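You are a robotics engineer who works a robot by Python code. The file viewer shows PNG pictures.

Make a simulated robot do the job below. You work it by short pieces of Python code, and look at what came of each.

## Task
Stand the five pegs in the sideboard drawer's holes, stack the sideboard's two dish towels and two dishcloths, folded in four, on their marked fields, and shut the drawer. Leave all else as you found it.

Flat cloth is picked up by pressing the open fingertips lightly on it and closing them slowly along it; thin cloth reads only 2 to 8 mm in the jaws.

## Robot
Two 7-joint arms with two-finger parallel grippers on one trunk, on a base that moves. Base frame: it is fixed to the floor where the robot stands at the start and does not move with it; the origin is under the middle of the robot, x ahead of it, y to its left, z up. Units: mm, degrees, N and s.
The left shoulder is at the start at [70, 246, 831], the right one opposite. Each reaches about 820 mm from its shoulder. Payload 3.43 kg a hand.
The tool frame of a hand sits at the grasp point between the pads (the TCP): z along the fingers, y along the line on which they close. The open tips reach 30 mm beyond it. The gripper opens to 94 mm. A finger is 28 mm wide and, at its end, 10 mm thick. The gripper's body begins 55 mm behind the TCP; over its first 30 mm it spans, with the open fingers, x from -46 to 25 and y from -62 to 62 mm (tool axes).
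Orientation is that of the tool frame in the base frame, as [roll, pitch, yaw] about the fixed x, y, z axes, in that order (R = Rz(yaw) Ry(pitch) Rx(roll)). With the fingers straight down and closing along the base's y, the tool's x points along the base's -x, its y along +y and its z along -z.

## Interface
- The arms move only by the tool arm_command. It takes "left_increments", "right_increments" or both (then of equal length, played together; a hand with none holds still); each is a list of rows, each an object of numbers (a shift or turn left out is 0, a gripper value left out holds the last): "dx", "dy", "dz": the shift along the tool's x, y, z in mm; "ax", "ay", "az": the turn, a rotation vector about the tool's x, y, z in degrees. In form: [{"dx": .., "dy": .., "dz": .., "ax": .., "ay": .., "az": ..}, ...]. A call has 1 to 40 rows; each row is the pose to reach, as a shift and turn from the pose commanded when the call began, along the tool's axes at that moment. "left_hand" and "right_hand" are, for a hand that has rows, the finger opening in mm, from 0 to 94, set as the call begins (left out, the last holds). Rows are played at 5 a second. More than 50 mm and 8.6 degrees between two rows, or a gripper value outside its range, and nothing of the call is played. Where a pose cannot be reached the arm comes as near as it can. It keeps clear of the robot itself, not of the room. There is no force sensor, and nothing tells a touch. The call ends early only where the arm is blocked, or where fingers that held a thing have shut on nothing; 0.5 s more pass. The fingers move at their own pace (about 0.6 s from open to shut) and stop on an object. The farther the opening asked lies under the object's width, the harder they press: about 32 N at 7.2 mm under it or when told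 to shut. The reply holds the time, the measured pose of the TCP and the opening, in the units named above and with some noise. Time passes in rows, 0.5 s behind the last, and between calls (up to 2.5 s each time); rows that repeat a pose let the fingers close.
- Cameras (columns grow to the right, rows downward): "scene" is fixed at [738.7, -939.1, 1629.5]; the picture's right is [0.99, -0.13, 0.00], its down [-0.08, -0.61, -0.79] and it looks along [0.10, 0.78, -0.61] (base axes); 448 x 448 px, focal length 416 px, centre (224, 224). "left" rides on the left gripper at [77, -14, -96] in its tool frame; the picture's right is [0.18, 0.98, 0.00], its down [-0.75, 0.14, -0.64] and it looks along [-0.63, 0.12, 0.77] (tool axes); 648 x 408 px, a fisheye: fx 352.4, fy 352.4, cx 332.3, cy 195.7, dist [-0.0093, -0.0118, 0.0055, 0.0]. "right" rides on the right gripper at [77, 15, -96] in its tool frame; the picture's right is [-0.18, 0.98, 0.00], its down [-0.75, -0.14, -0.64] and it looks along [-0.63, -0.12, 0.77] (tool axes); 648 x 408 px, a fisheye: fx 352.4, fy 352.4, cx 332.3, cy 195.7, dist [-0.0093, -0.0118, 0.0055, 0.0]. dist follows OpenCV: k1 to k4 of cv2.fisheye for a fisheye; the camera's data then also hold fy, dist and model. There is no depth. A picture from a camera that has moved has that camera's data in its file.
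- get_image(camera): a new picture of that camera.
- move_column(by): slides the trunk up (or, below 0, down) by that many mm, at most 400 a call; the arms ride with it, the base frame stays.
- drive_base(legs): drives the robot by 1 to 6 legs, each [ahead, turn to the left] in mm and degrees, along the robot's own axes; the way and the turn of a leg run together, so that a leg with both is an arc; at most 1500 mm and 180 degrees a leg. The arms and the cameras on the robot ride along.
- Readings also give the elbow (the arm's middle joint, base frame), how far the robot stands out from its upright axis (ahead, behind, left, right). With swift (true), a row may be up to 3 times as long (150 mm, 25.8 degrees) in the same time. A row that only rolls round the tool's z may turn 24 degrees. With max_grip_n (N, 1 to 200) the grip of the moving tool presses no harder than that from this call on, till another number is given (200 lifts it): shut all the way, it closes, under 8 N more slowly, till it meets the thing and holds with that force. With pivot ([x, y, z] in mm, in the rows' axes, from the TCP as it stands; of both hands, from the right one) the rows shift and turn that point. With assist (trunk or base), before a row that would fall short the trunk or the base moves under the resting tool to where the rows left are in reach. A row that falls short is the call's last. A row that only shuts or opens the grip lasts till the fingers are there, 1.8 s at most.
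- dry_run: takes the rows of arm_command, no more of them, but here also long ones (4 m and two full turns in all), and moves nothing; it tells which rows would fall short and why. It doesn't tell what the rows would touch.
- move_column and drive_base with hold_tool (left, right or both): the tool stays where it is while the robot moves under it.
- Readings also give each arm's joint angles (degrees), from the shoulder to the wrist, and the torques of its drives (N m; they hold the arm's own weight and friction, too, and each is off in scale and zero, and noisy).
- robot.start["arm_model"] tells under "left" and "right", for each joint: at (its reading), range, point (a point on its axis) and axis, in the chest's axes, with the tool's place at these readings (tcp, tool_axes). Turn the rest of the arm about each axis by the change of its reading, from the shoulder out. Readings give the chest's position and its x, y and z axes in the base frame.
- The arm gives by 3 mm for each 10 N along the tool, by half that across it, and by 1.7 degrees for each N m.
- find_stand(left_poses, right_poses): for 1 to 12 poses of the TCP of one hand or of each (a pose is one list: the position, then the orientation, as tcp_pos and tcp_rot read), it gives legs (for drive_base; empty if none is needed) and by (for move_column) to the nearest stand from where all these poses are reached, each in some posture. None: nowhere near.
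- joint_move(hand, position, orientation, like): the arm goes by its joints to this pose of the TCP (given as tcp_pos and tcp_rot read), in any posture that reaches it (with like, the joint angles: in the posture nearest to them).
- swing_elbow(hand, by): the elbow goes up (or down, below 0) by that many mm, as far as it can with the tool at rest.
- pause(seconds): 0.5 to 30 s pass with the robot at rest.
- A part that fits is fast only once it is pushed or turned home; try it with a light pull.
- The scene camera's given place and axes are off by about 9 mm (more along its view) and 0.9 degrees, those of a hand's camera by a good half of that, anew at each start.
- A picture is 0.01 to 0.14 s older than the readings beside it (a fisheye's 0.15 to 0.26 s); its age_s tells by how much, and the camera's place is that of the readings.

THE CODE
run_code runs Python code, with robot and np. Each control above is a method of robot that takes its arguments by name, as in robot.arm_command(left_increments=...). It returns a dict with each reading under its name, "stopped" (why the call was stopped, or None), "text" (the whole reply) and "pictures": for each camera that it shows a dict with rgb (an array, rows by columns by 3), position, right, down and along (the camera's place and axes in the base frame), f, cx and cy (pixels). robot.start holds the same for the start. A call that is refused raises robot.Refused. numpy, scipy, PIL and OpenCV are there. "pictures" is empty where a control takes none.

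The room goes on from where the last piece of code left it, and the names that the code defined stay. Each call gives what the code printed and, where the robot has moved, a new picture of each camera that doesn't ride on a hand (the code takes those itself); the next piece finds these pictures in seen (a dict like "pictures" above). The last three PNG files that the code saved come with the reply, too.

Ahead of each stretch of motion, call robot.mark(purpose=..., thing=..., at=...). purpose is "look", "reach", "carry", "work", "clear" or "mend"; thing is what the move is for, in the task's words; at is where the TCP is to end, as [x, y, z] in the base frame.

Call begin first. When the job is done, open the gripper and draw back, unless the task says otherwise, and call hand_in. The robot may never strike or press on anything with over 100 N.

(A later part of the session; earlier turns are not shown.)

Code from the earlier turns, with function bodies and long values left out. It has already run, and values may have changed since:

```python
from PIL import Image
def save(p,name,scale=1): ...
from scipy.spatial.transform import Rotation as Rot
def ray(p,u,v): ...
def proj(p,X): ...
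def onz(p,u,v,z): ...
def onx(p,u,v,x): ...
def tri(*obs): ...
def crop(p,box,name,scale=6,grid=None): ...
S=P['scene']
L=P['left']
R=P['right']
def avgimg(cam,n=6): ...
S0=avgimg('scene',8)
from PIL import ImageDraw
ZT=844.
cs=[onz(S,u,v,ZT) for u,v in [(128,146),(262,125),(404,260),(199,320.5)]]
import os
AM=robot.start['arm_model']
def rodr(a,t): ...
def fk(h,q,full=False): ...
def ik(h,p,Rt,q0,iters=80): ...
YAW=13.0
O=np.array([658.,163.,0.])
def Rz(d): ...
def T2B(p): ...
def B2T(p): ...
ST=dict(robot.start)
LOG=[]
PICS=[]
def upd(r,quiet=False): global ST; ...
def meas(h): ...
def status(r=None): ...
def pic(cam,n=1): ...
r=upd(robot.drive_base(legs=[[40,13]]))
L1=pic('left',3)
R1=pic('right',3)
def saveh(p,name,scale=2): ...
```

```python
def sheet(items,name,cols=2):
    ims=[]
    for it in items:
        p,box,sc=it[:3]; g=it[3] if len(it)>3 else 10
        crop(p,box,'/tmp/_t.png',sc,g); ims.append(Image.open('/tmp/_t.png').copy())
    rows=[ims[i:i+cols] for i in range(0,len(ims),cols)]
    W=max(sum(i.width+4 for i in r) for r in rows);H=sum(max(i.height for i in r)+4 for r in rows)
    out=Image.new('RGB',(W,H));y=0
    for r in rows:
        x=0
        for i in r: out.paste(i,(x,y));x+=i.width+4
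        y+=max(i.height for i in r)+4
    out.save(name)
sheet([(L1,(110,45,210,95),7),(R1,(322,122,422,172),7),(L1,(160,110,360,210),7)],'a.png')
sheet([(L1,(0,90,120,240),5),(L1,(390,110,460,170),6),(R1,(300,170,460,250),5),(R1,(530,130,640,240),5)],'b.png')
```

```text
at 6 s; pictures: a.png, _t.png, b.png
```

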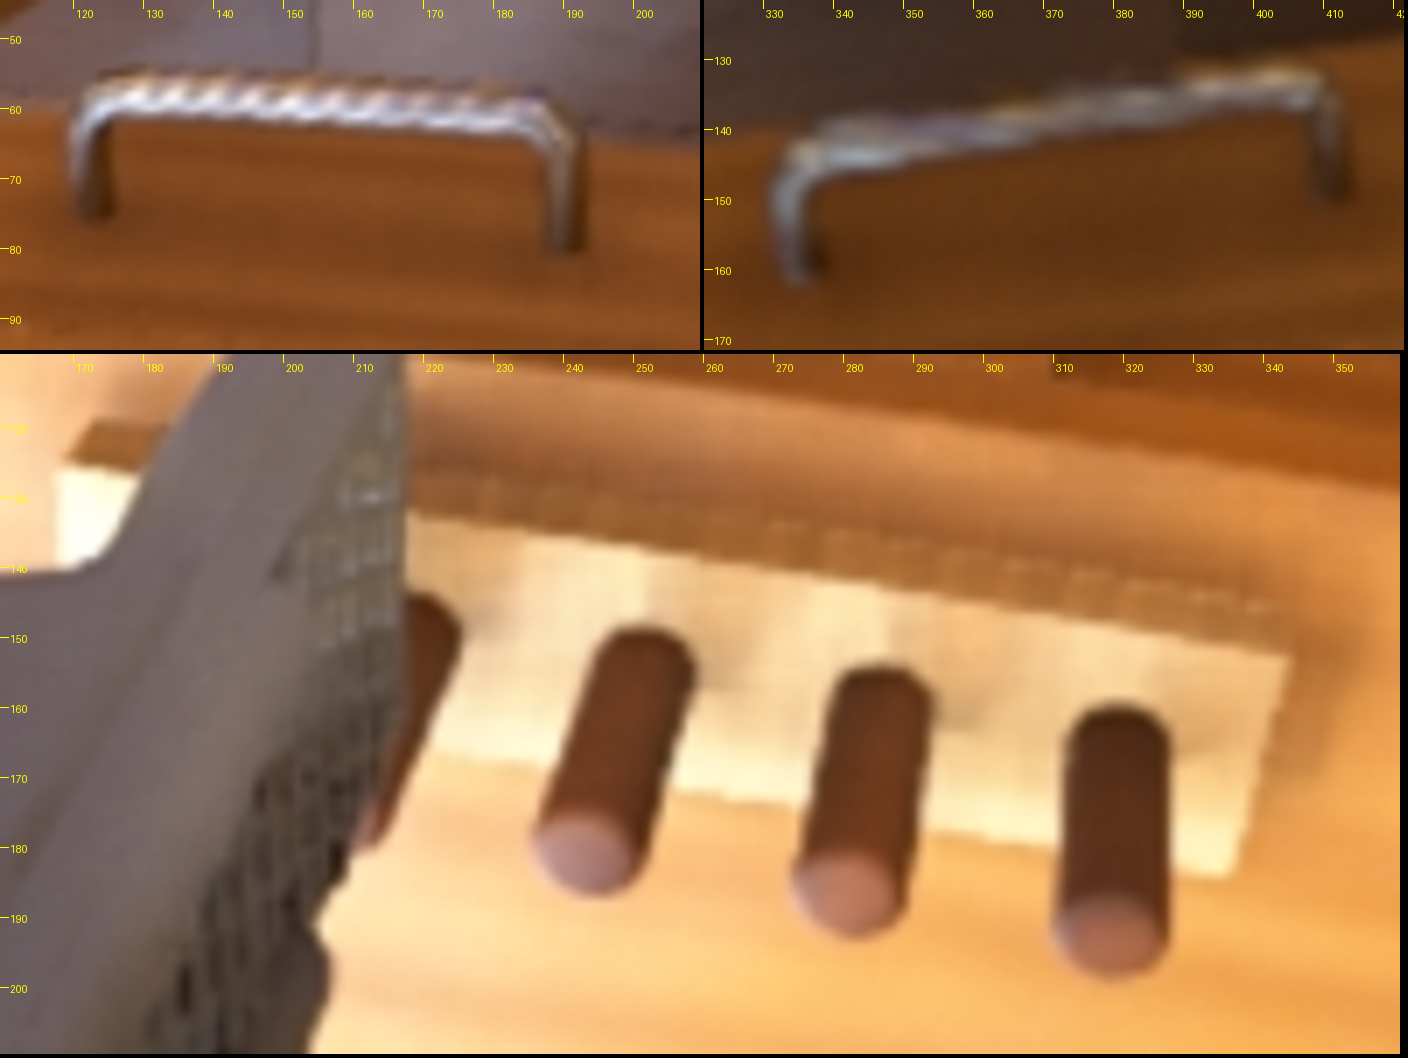

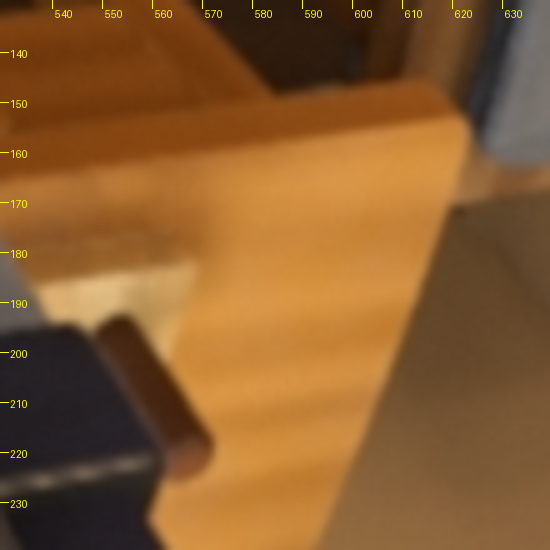

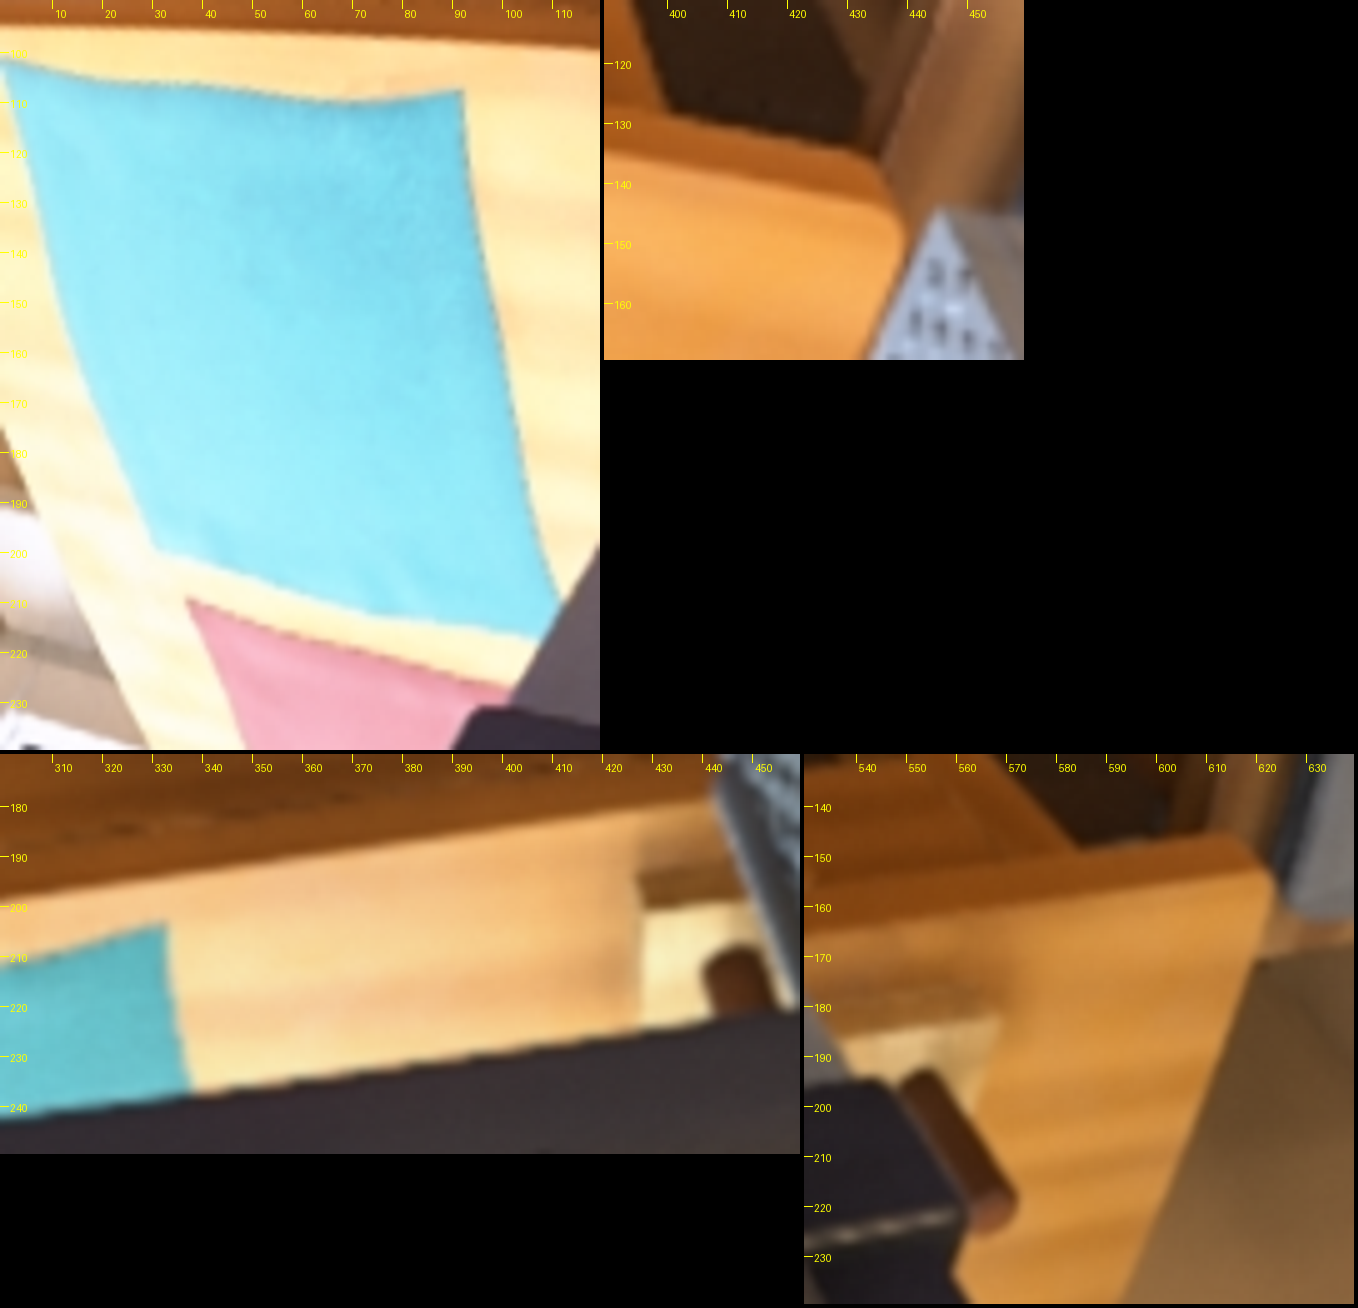

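```python
from scipy.optimize import least_squares
import io
def crop(p,box,name=None,scale=6,grid=None):
    im=Image.fromarray(p['rgb'] if isinstance(p,dict) else p).crop(box)
    im=im.resize((int(im.width*scale),int(im.height*scale)),Image.BICUBIC)
    if grid:
        d=ImageDraw.Draw(im)
        for u in range((box[0]//grid+1)*grid,box[2],grid):
            x=(u-box[0]+.5)*scale; d.line([x,0,x,8],fill=(255,255,0)); d.text((x+2,8),str(u),fill=(255,255,0),stroke_width=1,stroke_fill=(0,0,0))
        for v in range((box[1]//grid+1)*grid,box[3],grid):
            y=(v-box[1]+.5)*scale; d.line([0,y,8,y],fill=(255,255,0)); d.text((10,y-4),str(v),fill=(255,255,0),stroke_width=1,stroke_fill=(0,0,0))
    if name: im.save(name)
    return im
def tile(ims,name,cols=2):
    rows=[ims[i:i+cols] for i in range(0,len(ims),cols)]
    W=max(sum(i.width+4 for i in r) for r in rows);H=sum(max(i.height for i in r)+4 for r in rows)
    out=Image.new('RGB',(W,H));y=0
    for r in rows:
        x=0
        for i in r: out.paste(i,(x,y));x+=i.width+4
        y+=max(i.height for i in r)+4
    out.save(name)
def sheet(items,name,cols=2):
    tile([crop(it[0],it[1],None,it[2],it[3] if len(it)>3 else 10) for it in items],name,cols)
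CAL={c:np.zeros(6) for c in('scene','left','right')}
def cor(p,cal=None):
    c=(cal or CAL)[p['cam']]; A=np.array([p['right'],p['down'],p['along']],float).T
    U,_,Vt=np.linalg.svd(A);A=U@Vt
    A2=A@Rot.from_rotvec(np.radians(c[3:])).as_matrix()
    q=dict(p);q['position']=np.array(p['position'])+A@c[:3];q['right'],q['down'],q['along']=A2.T;return q
OBS={}
def ob(name,*l): OBS.setdefault(name,[]).extend(l)
ob('hbL',(L1,190,79.3),(R1,411,148.5),(L,225,238.5),(S0,154,227.3))
ob('hbR',(L1,122.5,74.7),(R1,334.5,160),(S0,164,253.3))
ob('hcL',(L1,187.5,61.5),(R1,408.5,134.8),(L,216,214),(S0,143.5,230))
ob('hcR',(L1,122.7,59),(R1,334.5,144.5),(L,100.5,215),(S0,152.5,254.5))
ob('tealNL',(L1,92.3,107.3),(R1,333,203),(S0,167.3,229))
ob('tealFR',(L1,30.5,199.5),(S0,283.7,266))
ob('tealNR',(L1,0,101),(S0,190.7,289))
ob('redNR',(L1,36.5,208.7),(S0,292,262))
ob('corner',(L1,438.3,146),(R1,623,154.5),(L,642,286.5),(S0,128,146.3))
ob('rackNL',(L1,344,152.5),(R1,569,182),(S0,142.5,157.8))
ob('rackNR',(L1,167.5,125.3),(R1,428,201),(S0,157.7,195.7))
ob('peg5',(L1,318.3,193),(R1,567,221.5),(S0,150.3,144.7))
ob('peg4',(L1,280.5,186.7),(S0,153,151))
ob('peg3',(L1,243.2,181.2),(S0,155.8,157.8))
PRI={'scene':[7,7,10,.6,.6,.6],'left':[3.5,3.5,4.5,.35,.35,.35],'right':[3.5,3.5,4.5,.35,.35,.35]}
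PT={}
def ba(verbose=True,extra=None):
    names=list(OBS);cams=['scene','left','right']
    x0=np.r_[np.concatenate([CAL[c] for c in cams]),np.concatenate([tri(*[(cor(p),u,v) for p,u,v in OBS[n]])[0] for n in names])]
    def res(x):
        cal={c:x[6*i:6*i+6] for i,c in enumerate(cams)};r=[cal[c]/PRI[c] for c in cams];cache={}
        for j,n in enumerate(names):
            X=x[18+3*j:21+3*j]
            for p,u,v in OBS[n]:
                if p['id'] not in cache: cache[p['id']]=cor(p,cal)
                q=cache[p['id']];d=np.linalg.norm(X-q['position'])
                r.append((proj(q,X)-[u,v])/np.hypot(0.6,0.6*q['f']/d))
        if extra: r.append(extra({n:x[18+3*j:21+3*j] for j,n in enumerate(names)},cal))
        return np.concatenate(r)
    s=least_squares(res,x0,loss='soft_l1',f_scale=1.5)
    for i,c in enumerate(cams): CAL[c]=s.x[6*i:6*i+6]
    C=np.linalg.inv(s.jac.T@s.jac);sd=np.sqrt(np.diag(C))
    for j,n in enumerate(names):
        PT[n]=s.x[18+3*j:21+3*j]
        if verbose: print(n,B2T(PT[n]),'sd',sd[18+3*j:21+3*j],'res',[round(float(np.linalg.norm(proj(cor(p),PT[n])-[u,v])),1) for p,u,v in OBS[n]])
    for i,c in enumerate(cams): print(c,np.round(CAL[c],2).tolist(),np.round(sd[6*i:6*i+6],2).tolist())
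ba()
```

```text
hbL [  2.9  33.3 739.3] sd [4.  3.1 3.9] res [0.3, 0.4, 0.5, 0.3]
hbR [   2.9 -108.   738.1] sd [4.1 3.4 4.2] res [0.3, 0.4, 0.3]
hcL [-30.   31.1 739.8] sd [4.1 3.1 4.1] res [1.3, 1.0, 1.9, 0.9]
hcR [ -31.7 -102.6  740.7] sd [3.9 3.2 3.8] res [0.8, 0.2, 0.5, 0.3]
tealNL [  19.6 -115.3  838.4] sd [4.  3.3 3.8] res [0.2, 0.2, 0.2]
tealFR [ 275.3 -382.6  839.3] sd [4.9 4.6 4.2] res [0.1, 0.1]
tealNR [  15.1 -373.8  838. ] sd [4.2 4.  4. ] res [0.2, 0.2]
redNR [ 304.4 -375.6  838.3] sd [5.  4.6 4.3] res [0.1, 0.1]
corner [  6.2 456.  838.2] sd [4.1 3.6 3.9] res [0.3, 0.2, 0.2, 0.1]
rackNL [ 35.5 309.6 857.1] sd [4.1 3.4 4.2] res [0.2, 0.2, 0.2]
rackNR [ 28.2  38.6 858.1] sd [4.  3.1 3.9] res [0.2, 0.6, 0.6]
peg5 [ 65.4 277.8 921.7] sd [4.1 3.4 4. ] res [0.3, 0.4, 0.1]
peg4 [ 63.3 224.8 922.7] sd [4.2 3.3 4.2] res [0.0, 0.0]
peg3 [ 61.8 172.9 923.7] sd [4.1 3.2 4.1] res [0.1, 0.2]
scene [1.18, 2.57, 5.03, -0.2, 0.22, -0.09] [6.0, 5.86, 7.46, 0.26, 0.26, 0.33]
left [-1.91, -1.72, 2.43, -0.38, 0.26, 0.19] [2.94, 3.05, 3.52, 0.21, 0.24, 0.2]
right [1.18, 4.34, -1.84, -0.19, 0.19, 0.2] [2.96, 3.69, 3.52, 0.31, 0.28, 0.22]
at 6 s; pictures: none, as the robot has not moved
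```

```python
from scipy.spatial.transform import Slerp
ZT=838.3
print([B2T(onz(cor(L1),u,v,ZT)) for u,v in [(10,95),(119,99.3),(390,134.5),(425,141.8)]])
R0=np.diag([-1.,1,-1])
def ori(psi=0,tilt=0,tdir=0):
    # table frame: fingers down, turned by psi about the vertical, then leaning by tilt so that the tips point toward azimuth tdir
    a=np.array([np.sin(np.radians(tdir)),-np.cos(np.radians(tdir)),0])
    return rodr(a,np.radians(tilt))@Rz(psi)@R0
CMD={}
def sync(*hs):
    for h in hs or('left','right'):
        p,Rm=meas(h);CMD[h]=(B2T(p),Rz(-YAW)@Rm)
sync()
def mT(h):
    p,Rm=meas(h);return B2T(p),Rz(-YAW)@Rm
def dense(start,wps,rnd=30):
    # polyline through the waypoints with rounded corners; returns positions, rotations, waypoint parameter
    ps=[np.array(start[0],float)];Rs=[start[1]]
    for w in wps:
        if isinstance(w,tuple): p,Rm=w
        else: p,Rm=w,None
        ps.append(ps[-1] if p is None else np.array(p,float));Rs.append(Rs[-1] if Rm is None else Rm)
    n=len(ps)-1;ps=np.array(ps);s=np.linspace(0,n,n*100+1)
    Pp=np.stack([np.interp(s,np.arange(n+1),ps[:,k]) for k in range(3)],1)
    for i in range(1,n):
        la=np.linalg.norm(ps[i]-ps[i-1]);lb=np.linalg.norm(ps[i+1]-ps[i])
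        if min(la,lb)<1e-6 or rnd<=0: continue
        r=min(rnd,.45*la,.45*lb);a=r/la;b=r/lb
        A=ps[i]+(ps[i-1]-ps[i])*a;B=ps[i]+(ps[i+1]-ps[i])*b
        m=(s>i-a)&(s<i+b);t=np.where(s[m]<i,.5*(s[m]-i+a)/a,.5+.5*(s[m]-i)/b)[:,None]
        Pp[m]=(1-t)**2*A+2*t*(1-t)*ps[i]+t**2*B
    return Pp,Slerp(np.arange(n+1),Rot.from_matrix(Rs))(s),s
def plan(left=None,right=None,v=42,w=7.5,rnd=30,vend=None,hold=0,starts=None):
    H={h:x for h,x in(('left',left),('right',right)) if x is not None};starts=starts or CMD
    D={h:dense(starts[h],x,rnd) for h,x in H.items()}
    cost={}
    for h,(Pp,Rr,s) in D.items():
        cost[h]=np.maximum(np.linalg.norm(np.diff(Pp,axis=0),axis=1)/v,np.degrees((Rr[1:]*Rr[:-1].inv()).magnitude())/w)+1e-9
    if len(D)==2 and len(cost['left'])==len(cost['right']):
        c=np.maximum(cost['left'],cost['right']);cost={'left':c,'right':c}
    tot=max(c.sum() for c in cost.values())
    # ease in and out
    ve=0.35 if vend is None else min(1,vend/v)
    for N in range(1,400):
        k=np.arange(N);sp=np.minimum(1,np.minimum(0.45+0.35*k,ve+0.25*(N-1-k)))
        if sp.sum()>=tot-1e-6:break
    fr=np.cumsum(sp)/sp.sum();out={}
    for h,(Pp,Rr,s) in D.items():
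        cc=np.r_[0,np.cumsum(cost[h])];si=np.interp(fr*cc[-1],cc,s);si=np.clip(si,0,s[-1])
        pp=np.stack([np.interp(si,s,Pp[:,k]) for k in range(3)],1);rr=Slerp(s,Rr)(si).as_matrix()
        out[h]=[(pp[i],rr[i]) for i in range(N)]+[(pp[-1],rr[-1])]*hold
    return out
def torows(h,poses):
    p0,Rc=CMD[h];rows=[]
    for p,Rm in poses:
        d=Rc.T@(p-p0);a=np.degrees(Rot.from_matrix(Rc.T@Rm).as_rotvec())
        rows.append(dict(zip(('dx','dy','dz','ax','ay','az'),[round(float(x),3) for x in np.r_[d,a]])))
    return rows
def dry(pl):
    N=len(next(iter(pl.values())));idx=list(range(N)) if N<=40 else list(np.linspace(0,N-1,40).round().astype(int))
    r=robot.dry_run(**{h+'_increments':torows(h,[x[i] for i in idx]) for h,x in pl.items()});print(N,'rows:',r['text']);return r
def play(pl,lh=None,rh=None,quiet=False,**kw):
    N=len(next(iter(pl.values())));nc=-(-N//40);edges=np.linspace(0,N,nc+1).round().astype(int)
    for a,b in zip(edges[:-1],edges[1:]):
        args={h+'_increments':torows(h,x[a:b]) for h,x in pl.items()}
        if lh is not None: args['left_hand']=float(lh)
        if rh is not None: args['right_hand']=float(rh)
        r=upd(robot.arm_command(**args,**kw),True)
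        for h,x in pl.items(): CMD[h]=x[b-1]
        if r.get('stopped'): break
    err={h:mT(h)[0]-CMD[h][0] for h in pl}
    if not quiet or r.get('stopped'):
        status(r);print('rows',N,'err',err,{h:round(np.degrees(Rot.from_matrix(mT(h)[1].T@CMD[h][1]).magnitude()),2) for h in pl})
    if r.get('stopped'): print(r['text'][:600]);sync(*pl.keys())
    return r
def go(left=None,right=None,lh=None,rh=None,v=42,w=7.5,rnd=30,vend=None,hold=0,quiet=False,**kw):
    return play(plan(left,right,v,w,rnd,vend,hold),lh,rh,quiet,**kw)
def mark(purpose,thing,at): robot.mark(purpose=purpose,thing=thing,at=[round(float(x),1) for x in T2B(at)])
BAR=np.array([-32.,-37,739.7]);RH=ori(90,40,0);print(RH)
pre=BAR-RH[:,2]*80
pl=plan(left=[([-70,290,1090],ori(-90))],right=[(pre,RH)])
r=dry(pl);print({k:v for k,v in r.items() if k not in('text','pictures')})
g=BAR-RH[:,2]*12
r=dry(plan(right=[(pre,RH),g,(g+[-350,0,0],RH)]))
```

```text
[array([   1.7, -333.2,  838.3]), array([  1.4, -57. , 838.3]), array([  1.9, 374.2, 838.3]), array([  2.9, 432.1, 838.3])]
[[-0.  -0.8  0.6]
 [-1.   0.   0. ]
 [-0.  -0.6 -0.8]]
15 rows: every row is in reach
{'stopped': None, 'every row is in reach': ''}
25 rows: every row is in reach
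at 6 s; pictures: scene
```

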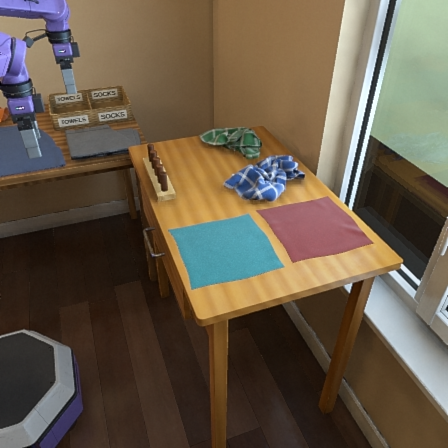

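```python
mark('reach','sideboard drawer handle',g)
r=play(pl,lh=50,rh=32)
L2=pic('left',3);R2=pic('right',3)
def overlay(p,name=None,pts=None,scale=2,box=None,lines=None,grid=None):
    q=cor(p);box=box or(0,0,p['rgb'].shape[1],p['rgb'].shape[0])
    im=crop(p,box,None,scale,grid);d=ImageDraw.Draw(im)
    def px(X): 
        u,v=proj(q,T2B(X));return (u-box[0]+.5)*scale,(v-box[1]+.5)*scale
    for n,X in (pts or {}).items():
        x,y=px(X);d.ellipse([x-3,y-3,x+3,y+3],outline=(255,0,255));d.text((x+4,y+2),str(n),fill=(255,255,0))
    for ln in lines or []:
        ln=np.array(ln,float);P_=np.concatenate([np.linspace(a,b,12) for a,b in zip(ln[:-1],ln[1:])]);d.line([px(X) for X in P_],fill=(0,255,0))
    if name: im.save(name)
    return im
overlay(L2,'left.png',{n:B2T(X) for n,X in PT.items()},grid=50);overlay(R2,'right.png',{n:B2T(X) for n,X in PT.items()},grid=50)
```

```text
left T [ -70.5  289.1 1090.6] z [-0.0, 0.0, -1.0] y [1.0, 0.0, -0.0] gap 50.4 q [147, 7, -2, 80, 18, -79, -71]
right T [-83.7 -37.2 801.2] z [0.64, -0.0, -0.77] y [-0.77, -0.0, -0.64] gap 32.3 q [98, 5, 44, 92, -118, -60, 44]
t 9.7 chest T [-637.4  -15.6 1160. ] hd -0.03
rows 15 err {'left': array([-0.5, -0.9,  0.6]), 'right': array([-0.3, -0.2,  0.2])} {'left': np.float64(0.2), 'right': np.float64(0.0)}
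at 10 s; pictures: scene, left.png, right.png
```

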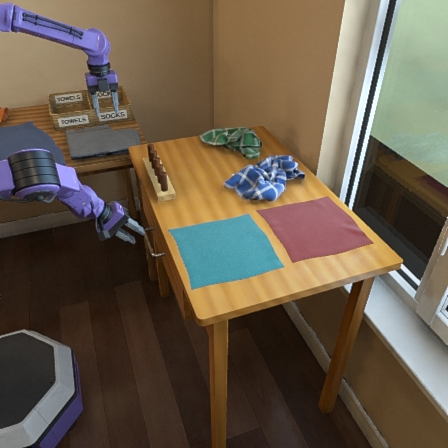

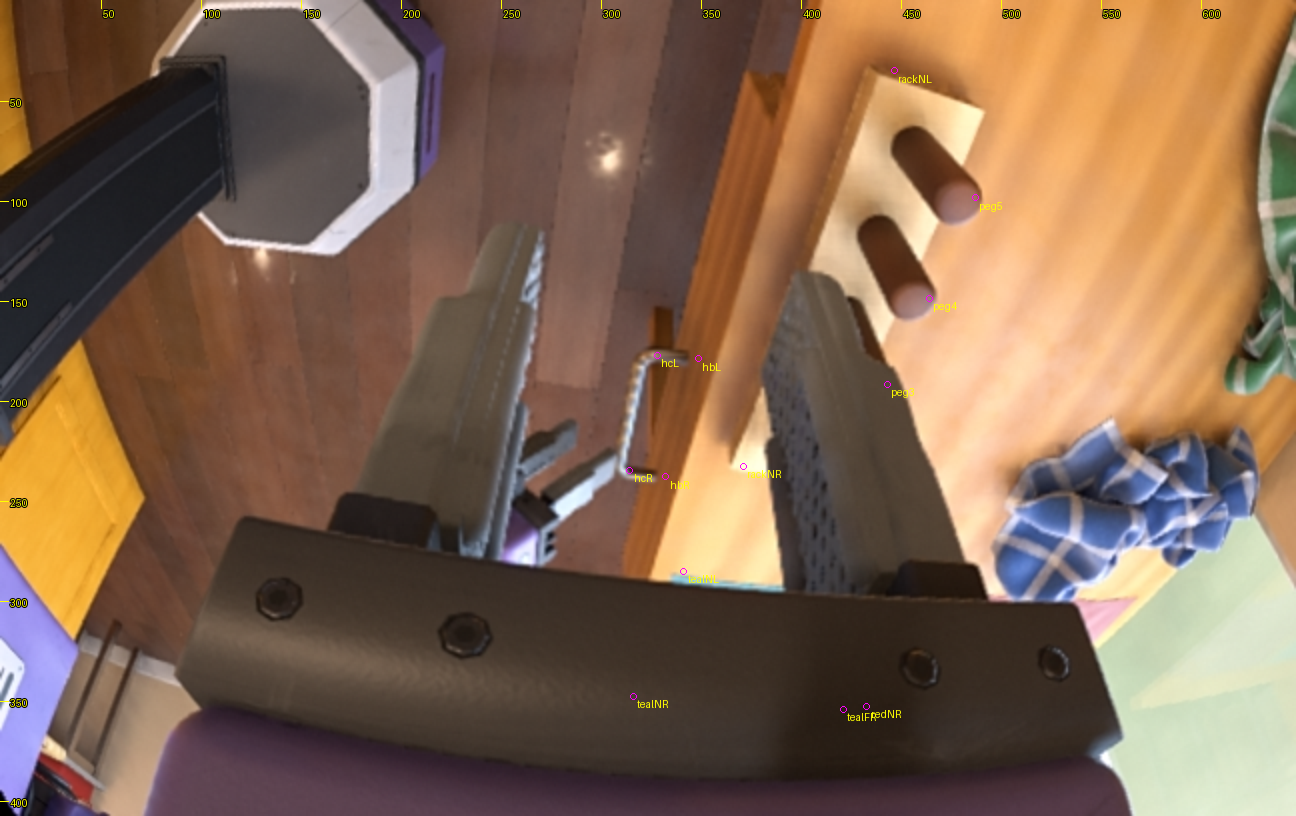

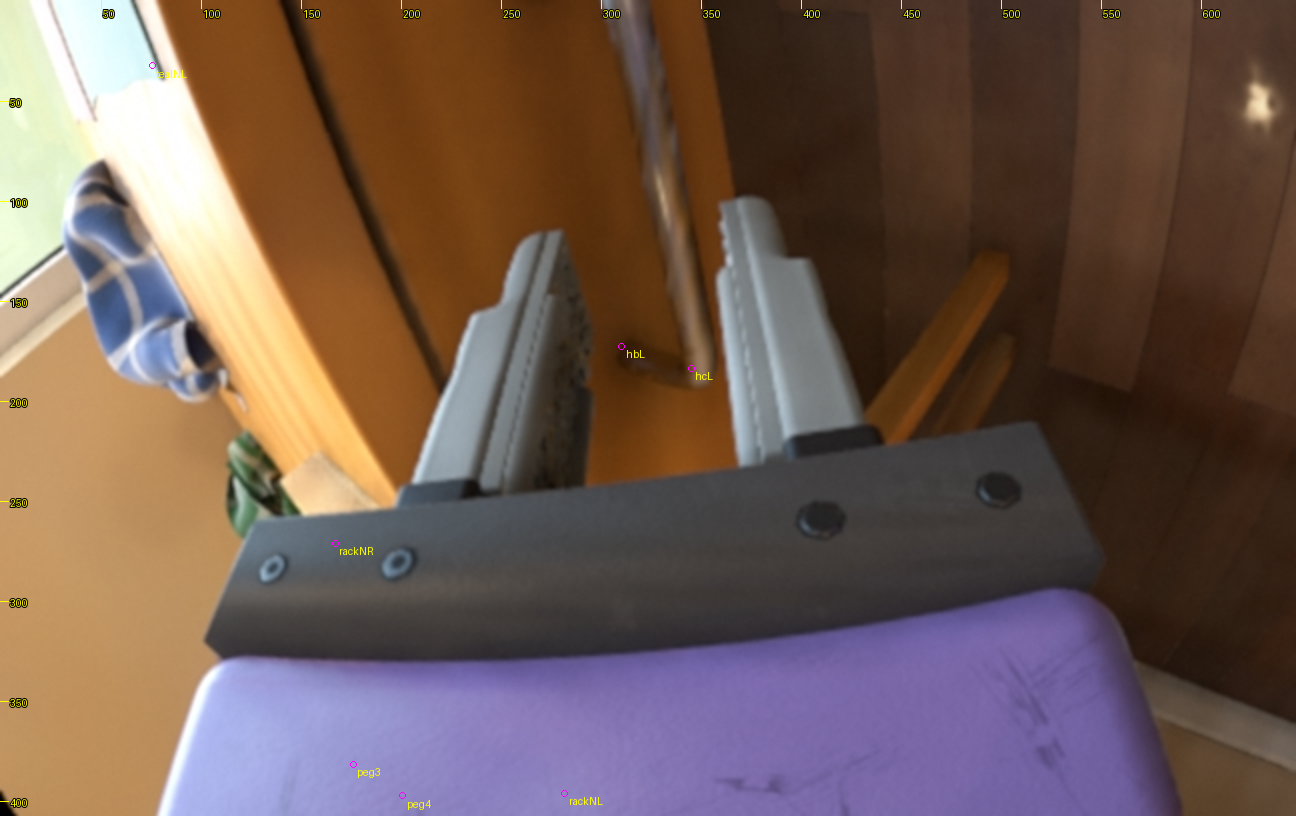

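```python
sheet([(L2,(425,20,505,170),6),(L2,(300,160,390,310),6),(R2,(290,130,370,210),5),(R2,(40,10,110,70),6)],'a.png',2)
```

```text
at 10 s; pictures: a.png
```

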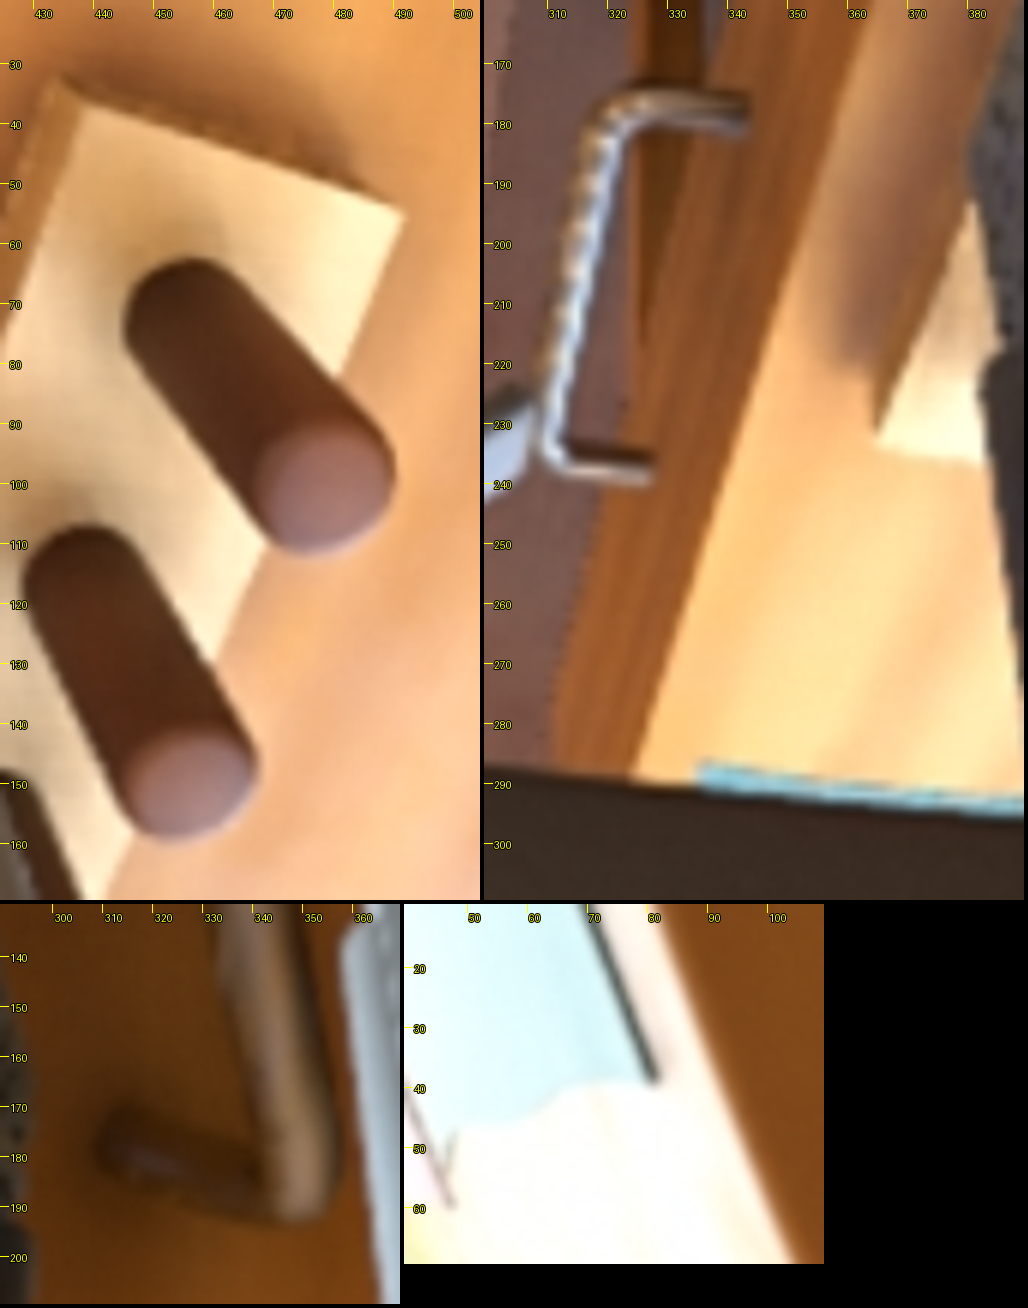

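```python
ob('peg5',(L2,478.5,100.5));ob('peg4',(L2,455.5,150));ob('rackNL',(L2,438.3,36.7));ob('rackNR',(L2,364.5,233.8))
ob('rackFL',(L2,491.7,55),(L1,335.5,184.3))
ob('hbL',(L2,343,178.3),(R2,313,176.5));ob('hbR',(L2,327.3,237.5));ob('tealNL',(L2,335,286.8),(R2,80,38.5))
del OBS['hcL'],OBS['hcR']
ob('hcL',(L2,321,178),(R2,350,186.5),(L1,188.5,60.8),(R1,409,134.3))
ob('hcR',(L2,310,235.5),(L1,122,58.3),(R1,334,144))
ba()
```

```text
hbL [ -1.7  36.7 739.7] sd [1.  0.9 2.6] res [0.2, 0.5, 0.7, 0.1, 0.9, 0.6]
hbR [  -1.6 -104.8  738.7] sd [1.6 1.5 3. ] res [0.2, 0.8, 0.3, 0.6]
tealNL [  14.2 -111.8  841.4] sd [1.5 1.4 2.6] res [0.4, 0.2, 0.6, 0.8, 0.3]
tealFR [ 272.6 -378.4  839.9] sd [3.1 3.2 3.5] res [0.0, 0.0]
tealNR [  11.9 -370.4  838.9] sd [2.5 2.7 3.2] res [0.3, 0.4]
redNR [ 301.7 -371.3  838.9] sd [3.2 3.3 3.5] res [0.1, 0.1]
corner [ -1.1 458.9 839.7] sd [1.5 1.8 3.3] res [0.1, 0.3, 0.1, 0.2]
rackNL [ 29.1 312.2 859. ] sd [1.1 0.9 3. ] res [0.3, 0.1, 0.1, 0.3]
rackNR [ 23.   41.8 860. ] sd [1.1 1.1 2.6] res [0.1, 0.3, 0.4, 0.1]
peg5 [ 59.4 280.6 923.5] sd [1.2 0.9 2.9] res [0.0, 0.3, 0.1, 0.3]
peg4 [ 57.6 228.  924.1] sd [1.3 1.  3. ] res [0.2, 0.1, 0.2]
peg3 [ 55.8 176.1 925.4] sd [1.8 1.3 3.3] res [0.1, 0.2]
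rackFL [ 88.9 311.2 860.9] sd [2.6 1.1 4.6] res [0.2, 0.2]
hcL [-36.5  33.2 740.2] sd [1.1 1.  2.6] res [0.6, 0.6, 0.4, 1.5]
hcR [ -35.5 -101.   741.3] sd [1.7 1.5 3.2] res [0.3, 0.1, 0.4]
scene [0.59, -1.15, 2.94, -0.27, 0.01, -0.18] [5.7, 5.34, 7.31, 0.24, 0.23, 0.3]
left [0.41, -5.52, -1.87, -0.43, 0.47, -0.0] [1.47, 2.05, 2.53, 0.15, 0.2, 0.17]
right [2.83, 8.33, -6.19, 0.39, 0.24, -0.17] [2.33, 1.96, 2.53, 0.22, 0.23, 0.17]
at 10 s; pictures: none, as the robot has not moved
```

```python
BAR=np.array([-36.5,-35,740.5]);g=BAR-RH[:,2]*14
mark('reach','sideboard drawer handle',g)
go(right=[BAR-RH[:,2]*45,g],rh=26,v=25,vend=6)
R3=pic('right',2)
def grip(lh=None,rh=None,n=1,**kw):
    pl={h:[CMD[h]]*n for h,x in(('left',lh),('right',rh)) if x is not None}
    return play(pl,lh,rh,**kw)
overlay(R3,'right.png',{n:B2T(X) for n,X in PT.items()},grid=50,lines=[[B2T(PT['hcL']),B2T(PT['hcR'])]])
```

```text
left T [ -70.2  289.3 1090.7] z [-0.0, -0.0, -1.0] y [1.0, 0.0, -0.0] gap 50.4 q [148, 7, -2, 80, 18, -79, -71]
right T [-45.5 -34.7 752. ] z [0.64, 0.0, -0.77] y [-0.77, -0.0, -0.64] gap 26.4 q [90, 0, 41, 76, -120, -52, 37]
t 11.0 chest T [-637.3  -15.3 1159.9] hd -0.03
rows 5 err {'right': array([0. , 0.3, 0.8])} {'right': np.float64(0.1)}
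at 11 s; pictures: scene, right.png
```

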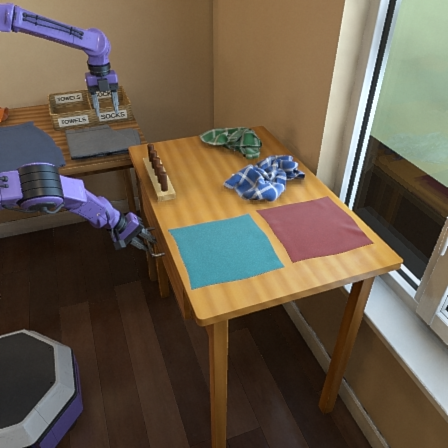

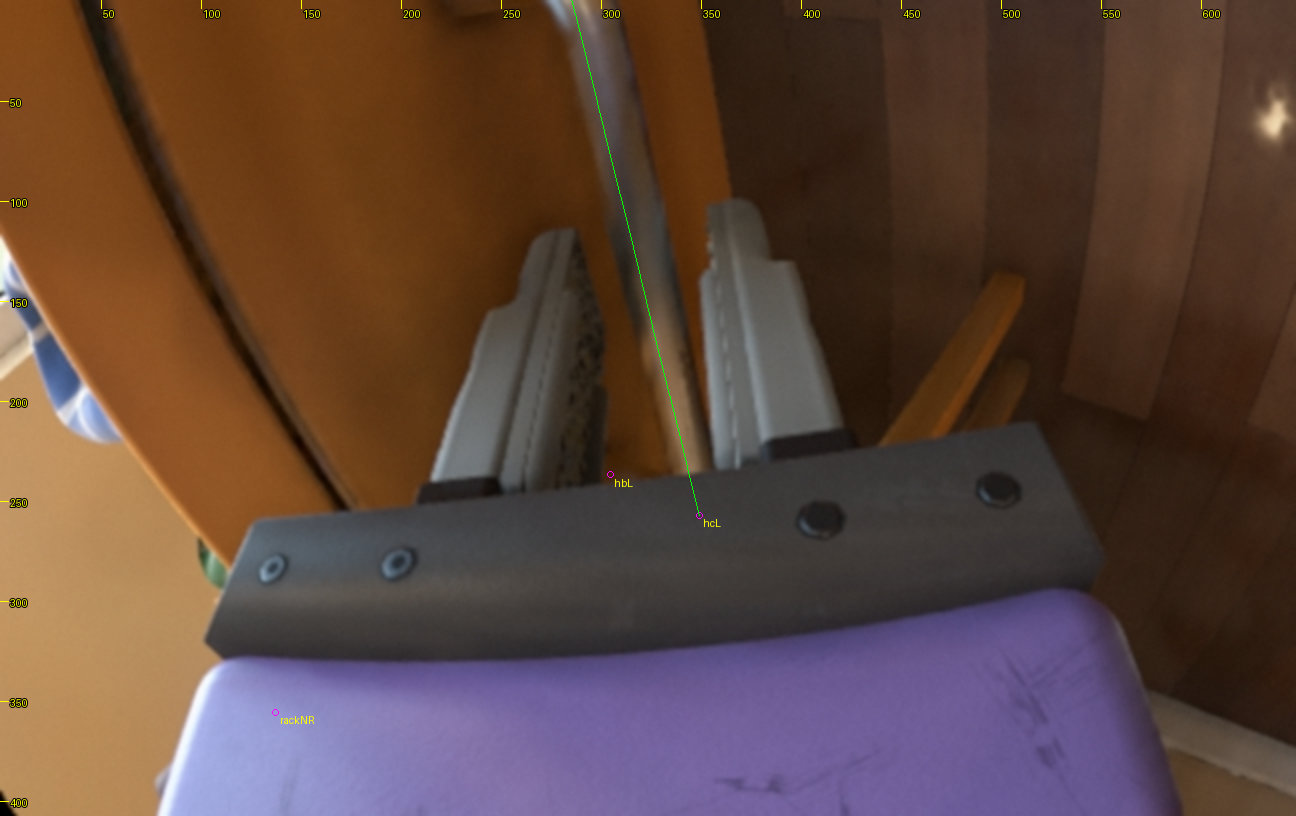

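```python
grip(rh=0)
mark('work','sideboard drawer',g+[-260,0,0])
r=go(right=[g+[-260,0,0]],v=30,vend=8)
print(ST['right_joint torques'])
L4=pic('left',3);S4=pic('scene',4);R4=pic('right',2)
overlay(L4,'left.png',grid=50);crop(S4,(40,140,240,340),'a.png',5,10)
```

```text
left T [ -70.4  289.3 1090.8] z [-0.0, -0.0, -1.0] y [1.0, 0.0, -0.0] gap 50.4 q [147, 7, -2, 80, 18, -79, -71]
right T [-45.3 -34.7 752.5] z [0.64, -0.0, -0.77] y [-0.77, -0.0, -0.64] gap 11.7 q [90, 0, 41, 76, -120, -52, 37]
t 11.6 chest T [-637.6  -15.4 1160. ] hd -0.03
rows 1 err {'right': array([0.2, 0.3, 1.3])} {'right': np.float64(0.28)}
left T [ -70.2  289.5 1090.5] z [-0.0, -0.0, -1.0] y [1.0, 0.0, -0.0] gap 50.4 q [147, 7, -2, 81, 18, -79, -71]
right T [-303.8  -34.8  752.6] z [0.65, -0.0, -0.76] y [-0.76, -0.01, -0.65] gap 11.9 q [86, -1, 42, 118, -121, -98, 84]
t 14.4 chest T [-637.3  -15.1 1160.6] hd -0.03
rows 11 err {'right': array([1.7, 0.2, 1.4])} {'right': np.float64(0.57)}
[10.1, -1.2, 4.21, 4.42, 0.31, 0.46, 0.29]
at 14 s; pictures: scene, left.png, a.png
```

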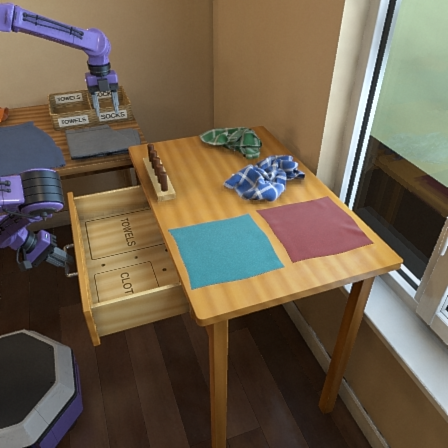

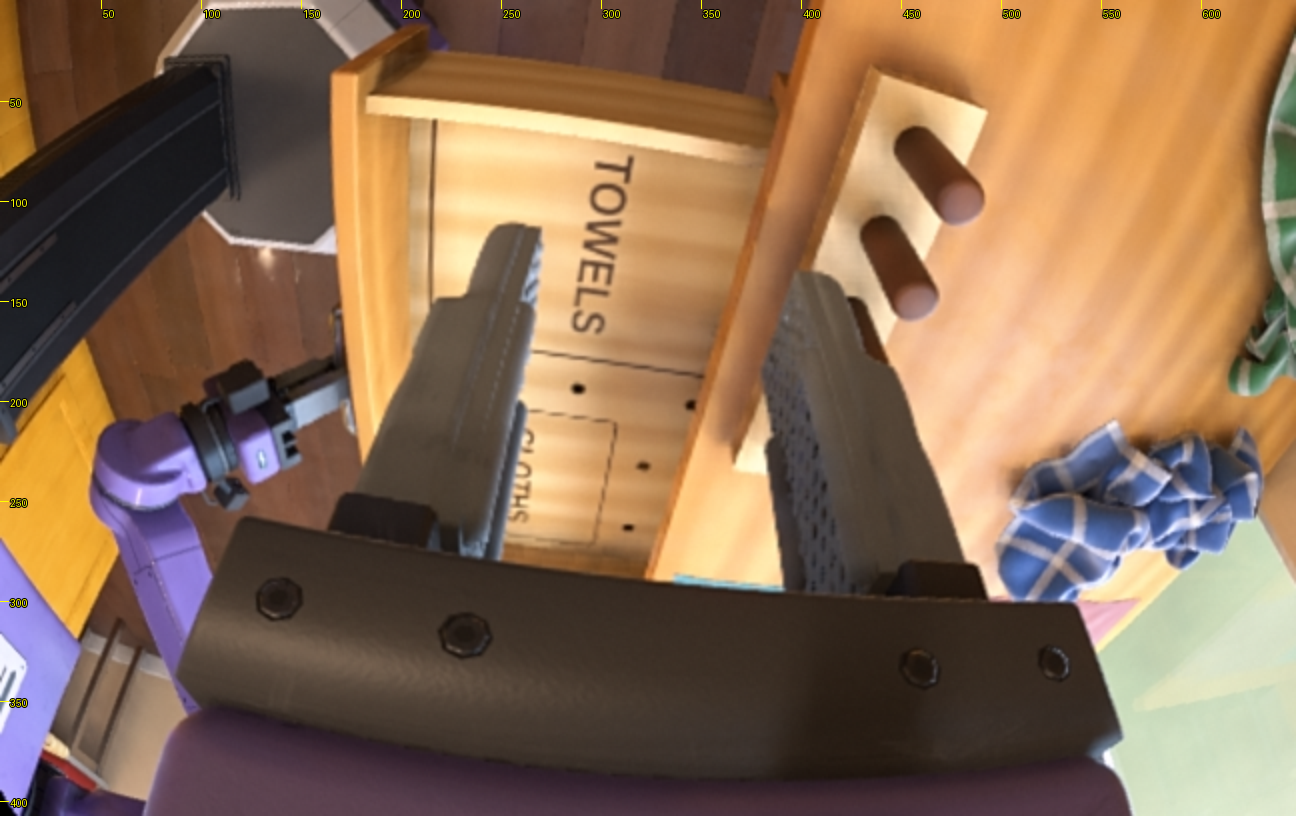

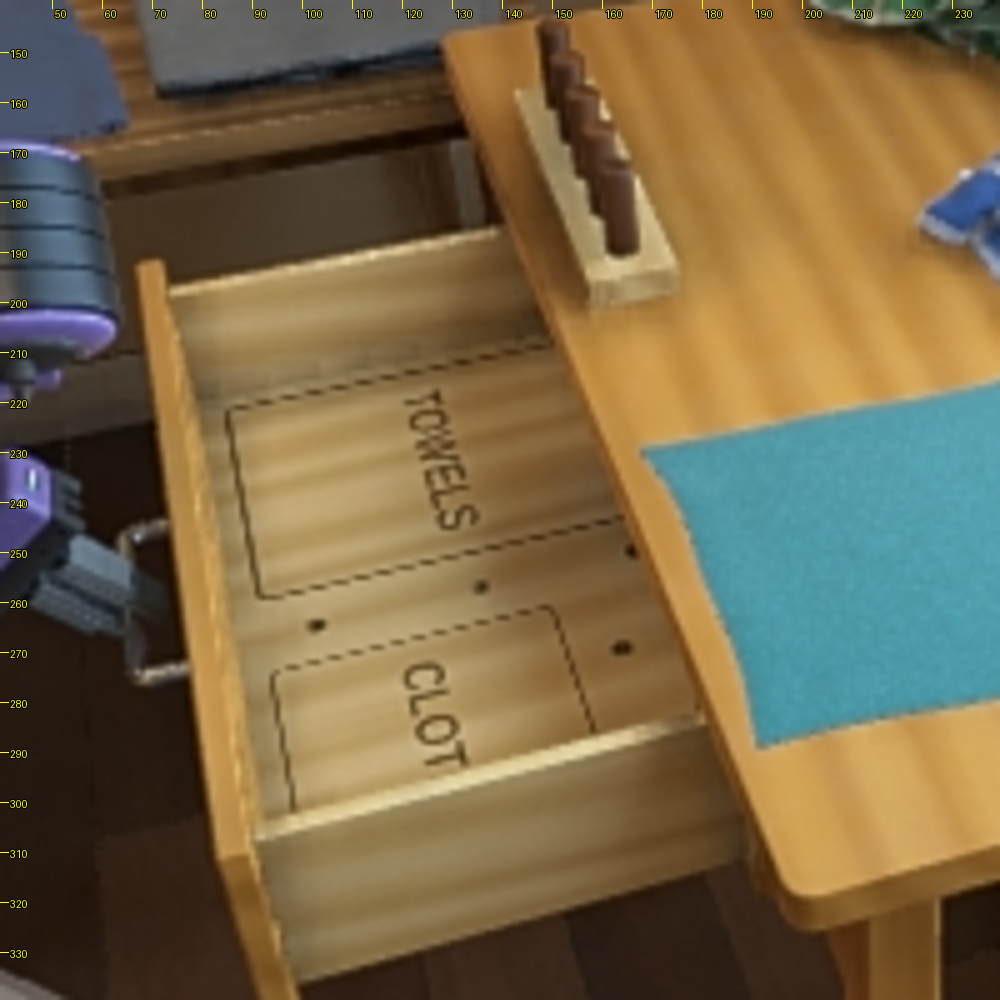

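```python
def triT(*obs):
    X,e=tri(*[(cor(p),u,v) for p,u,v in obs]);return B2T(X),e
def onT(p,u,v,z): return B2T(onz(cor(p),u,v,z))
print('h2',triT((L4,288.7,193.7),(S4,135.7,257)))
print('h3',triT((L4,345,202),(S4,166,249.8)))
print('h4',triT((L4,321.3,232.5),(S4,164,269)))
print('cl',triT((L4,308,210.5),(S4,149.7,260.5)))
zf=triT((L4,288.7,193.7),(S4,135.7,257))[0][2]
print('h5',onT(L4,313.7,263.3,zf),'h1',onT(S4,103,264.5,zf))
print('tow',onT(S4,84.7,221.7,zf),onT(S4,91.5,259,zf),'cl',onT(S4,93.8,274.3,zf),onT(L4,296.5,271.5,zf))
print('front top',triT((L4,166.5,36),(S4,66.7,192)),'side',triT((L4,184,48),(S4,73,297/1.5)))
print('text', onT(S4,123.5,218,zf),onT(S4,132,244.5,zf))
print(onT(S4,83,311,808),onT(S4,91,306,790))
dry(plan(right=[g+[-380,0,0]]))
```

```text
h2 (array([-84.7, -44.8, 699. ]), [1.1, 1.1])
h3 (array([ 18.4, -44.5, 699.4]), [2.1, 2.1])
h4 (array([ -10.4, -132.3,  699.8]), [1.9, 1.9])
cl (array([-44.8, -78.1, 699.9]), [1.6, 1.6])
h5 [  -8.3 -234.   699. ] h1 [-191.2  -43.7  699. ]
tow [-223.5  207.5  699. ] [-223.    -4.4  699. ] cl [-224.2  -78.7  699. ] [ -42.  -271.7  699. ]
front top (array([-257. ,  254.7,  806.2]), [2.5, 2.5]) side (array([-240.7,  235.2,  789.3]), [2.4, 2.4])
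text [-87.3 181.1 699. ] [-85.6  21.9 699. ]
[-258.4 -320.5  808. ] [-239.2 -293.7  790. ]
5 rows: every row is in reach
at 14 s; pictures: scene
```

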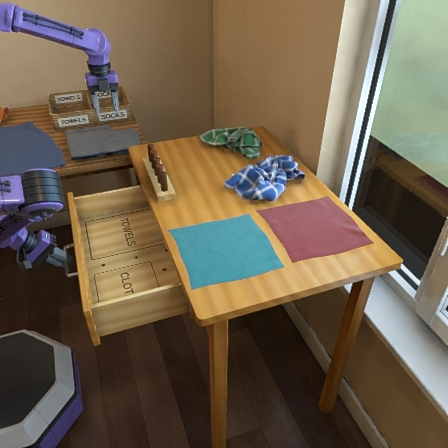

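```python
mark('work','sideboard drawer',g+[-322,0,0])
r=go(right=[g+[-322,0,0]],v=16,vend=6)
print(ST['right_joint torques'])
L5=pic('left',3);S5=pic('scene',4)
tile([overlay(L5,None,grid=50,box=(130,0,450,300),scale=2.5),crop(S5,(30,160,230,360),None,3.5,10)],'a.png')
```

```text
left T [ -70.   289.5 1090.3] z [-0.0, -0.0, -1.0] y [1.0, 0.0, -0.0] gap 50.4 q [147, 7, -2, 81, 18, -79, -71]
right T [-365.9  -34.9  752.7] z [0.65, -0.0, -0.76] y [-0.76, -0.01, -0.65] gap 11.9 q [81, -5, 41, 122, -115, -111, 96]
t 16.2 chest T [-637.1  -15.1 1161. ] hd -0.03
rows 6 err {'right': array([1.6, 0.1, 1.5])} {'right': np.float64(0.65)}
[8.29, -1.92, 4.06, 5.15, 0.23, 0.56, 0.33]
at 16 s; pictures: scene, a.png
```

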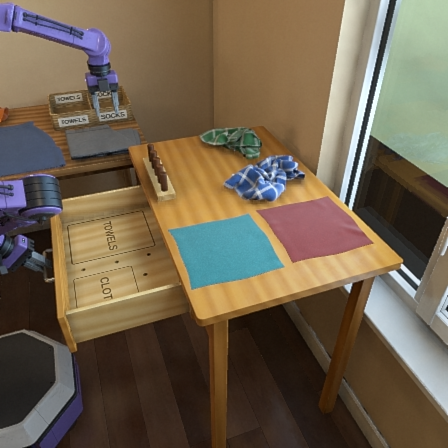

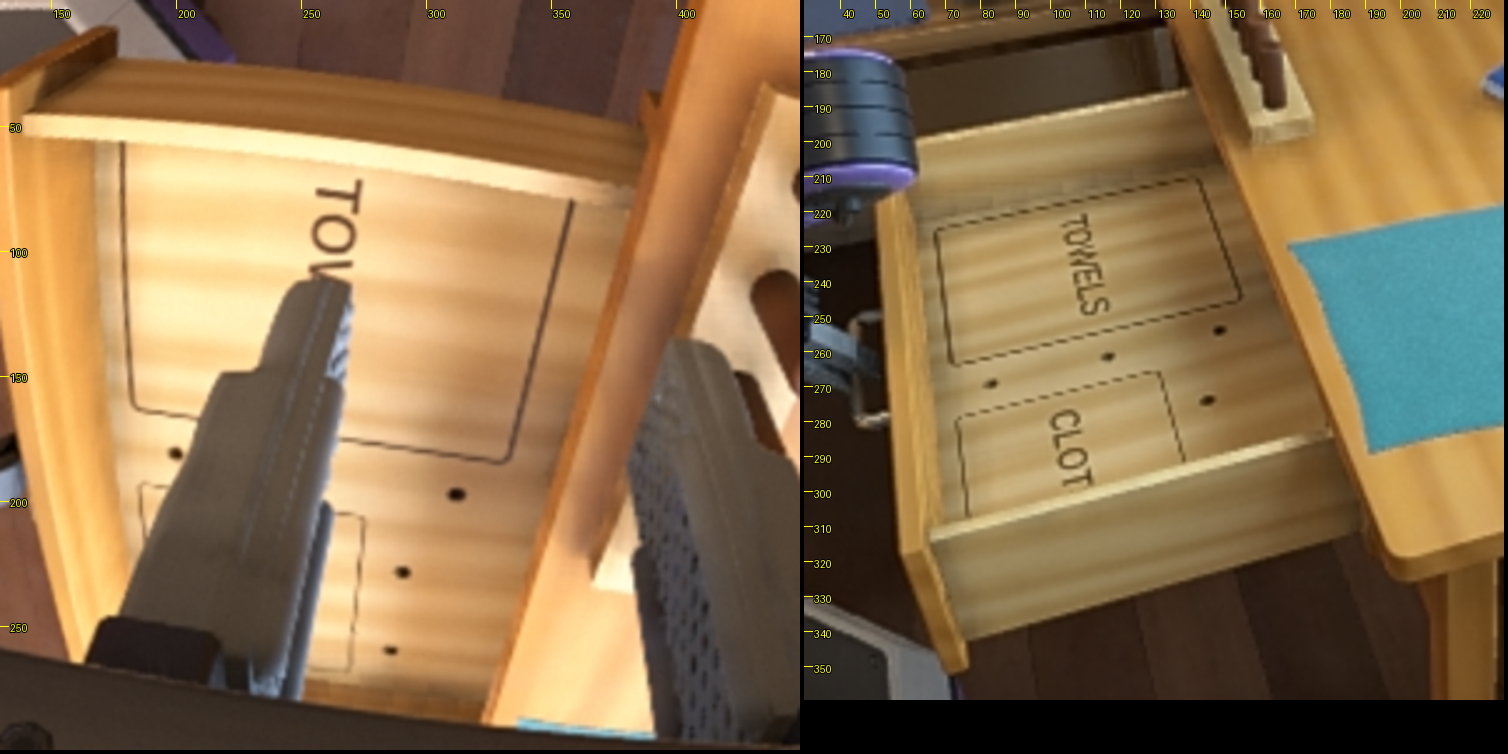

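```python
mark('work','sideboard drawer',g+[-378,0,0])
for d in (350,378):
    r=go(right=[g+[-d,0,0]],v=12,vend=6)
    print(ST['right_joint torques'])
    if r['stopped'] or mT('right')[0][0]-CMD['right'][0][0]>3.5: break
L6=pic('left',3);S6=pic('scene',4)
tile([overlay(L6,None,grid=50,box=(100,0,420,300),scale=2.5),crop(S6,(10,160,210,360),None,3.5,10)],'a.png')
```

```text
left T [ -70.2  289.6 1090.5] z [-0.0, -0.0, -1.0] y [1.0, 0.0, -0.0] gap 50.4 q [147, 7, -2, 81, 18, -79, -71]
right T [-393.9  -34.8  752.7] z [0.65, -0.0, -0.76] y [-0.76, -0.01, -0.65] gap 11.9 q [78, -7, 41, 123, -112, -118, 101]
t 17.3 chest T [-637.3  -15.  1161. ] hd -0.03
rows 4 err {'right': array([1.6, 0.2, 1.5])} {'right': np.float64(0.65)}
[7.87, -2.03, 4.26, 5.11, 0.06, 0.68, 0.26]
left T [ -70.3  289.5 1090.6] z [-0.0, -0.0, -1.0] y [1.0, 0.0, -0.0] gap 50.4 q [147, 7, -2, 81, 18, -79, -71]
right T [-422.4  -34.9  752.8] z [0.65, -0.0, -0.76] y [-0.76, -0.01, -0.65] gap 11.9 q [75, -10, 40, 124, -108, -124, 107]
t 18.5 chest T [-637.3  -15.1 1161. ] hd -0.03
rows 4 err {'right': array([1.1, 0.1, 1.6])} {'right': np.float64(0.57)}
[7.02, -2.25, 4.25, 5.29, 0.04, 0.7, 0.21]
at 19 s; pictures: scene, a.png
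```

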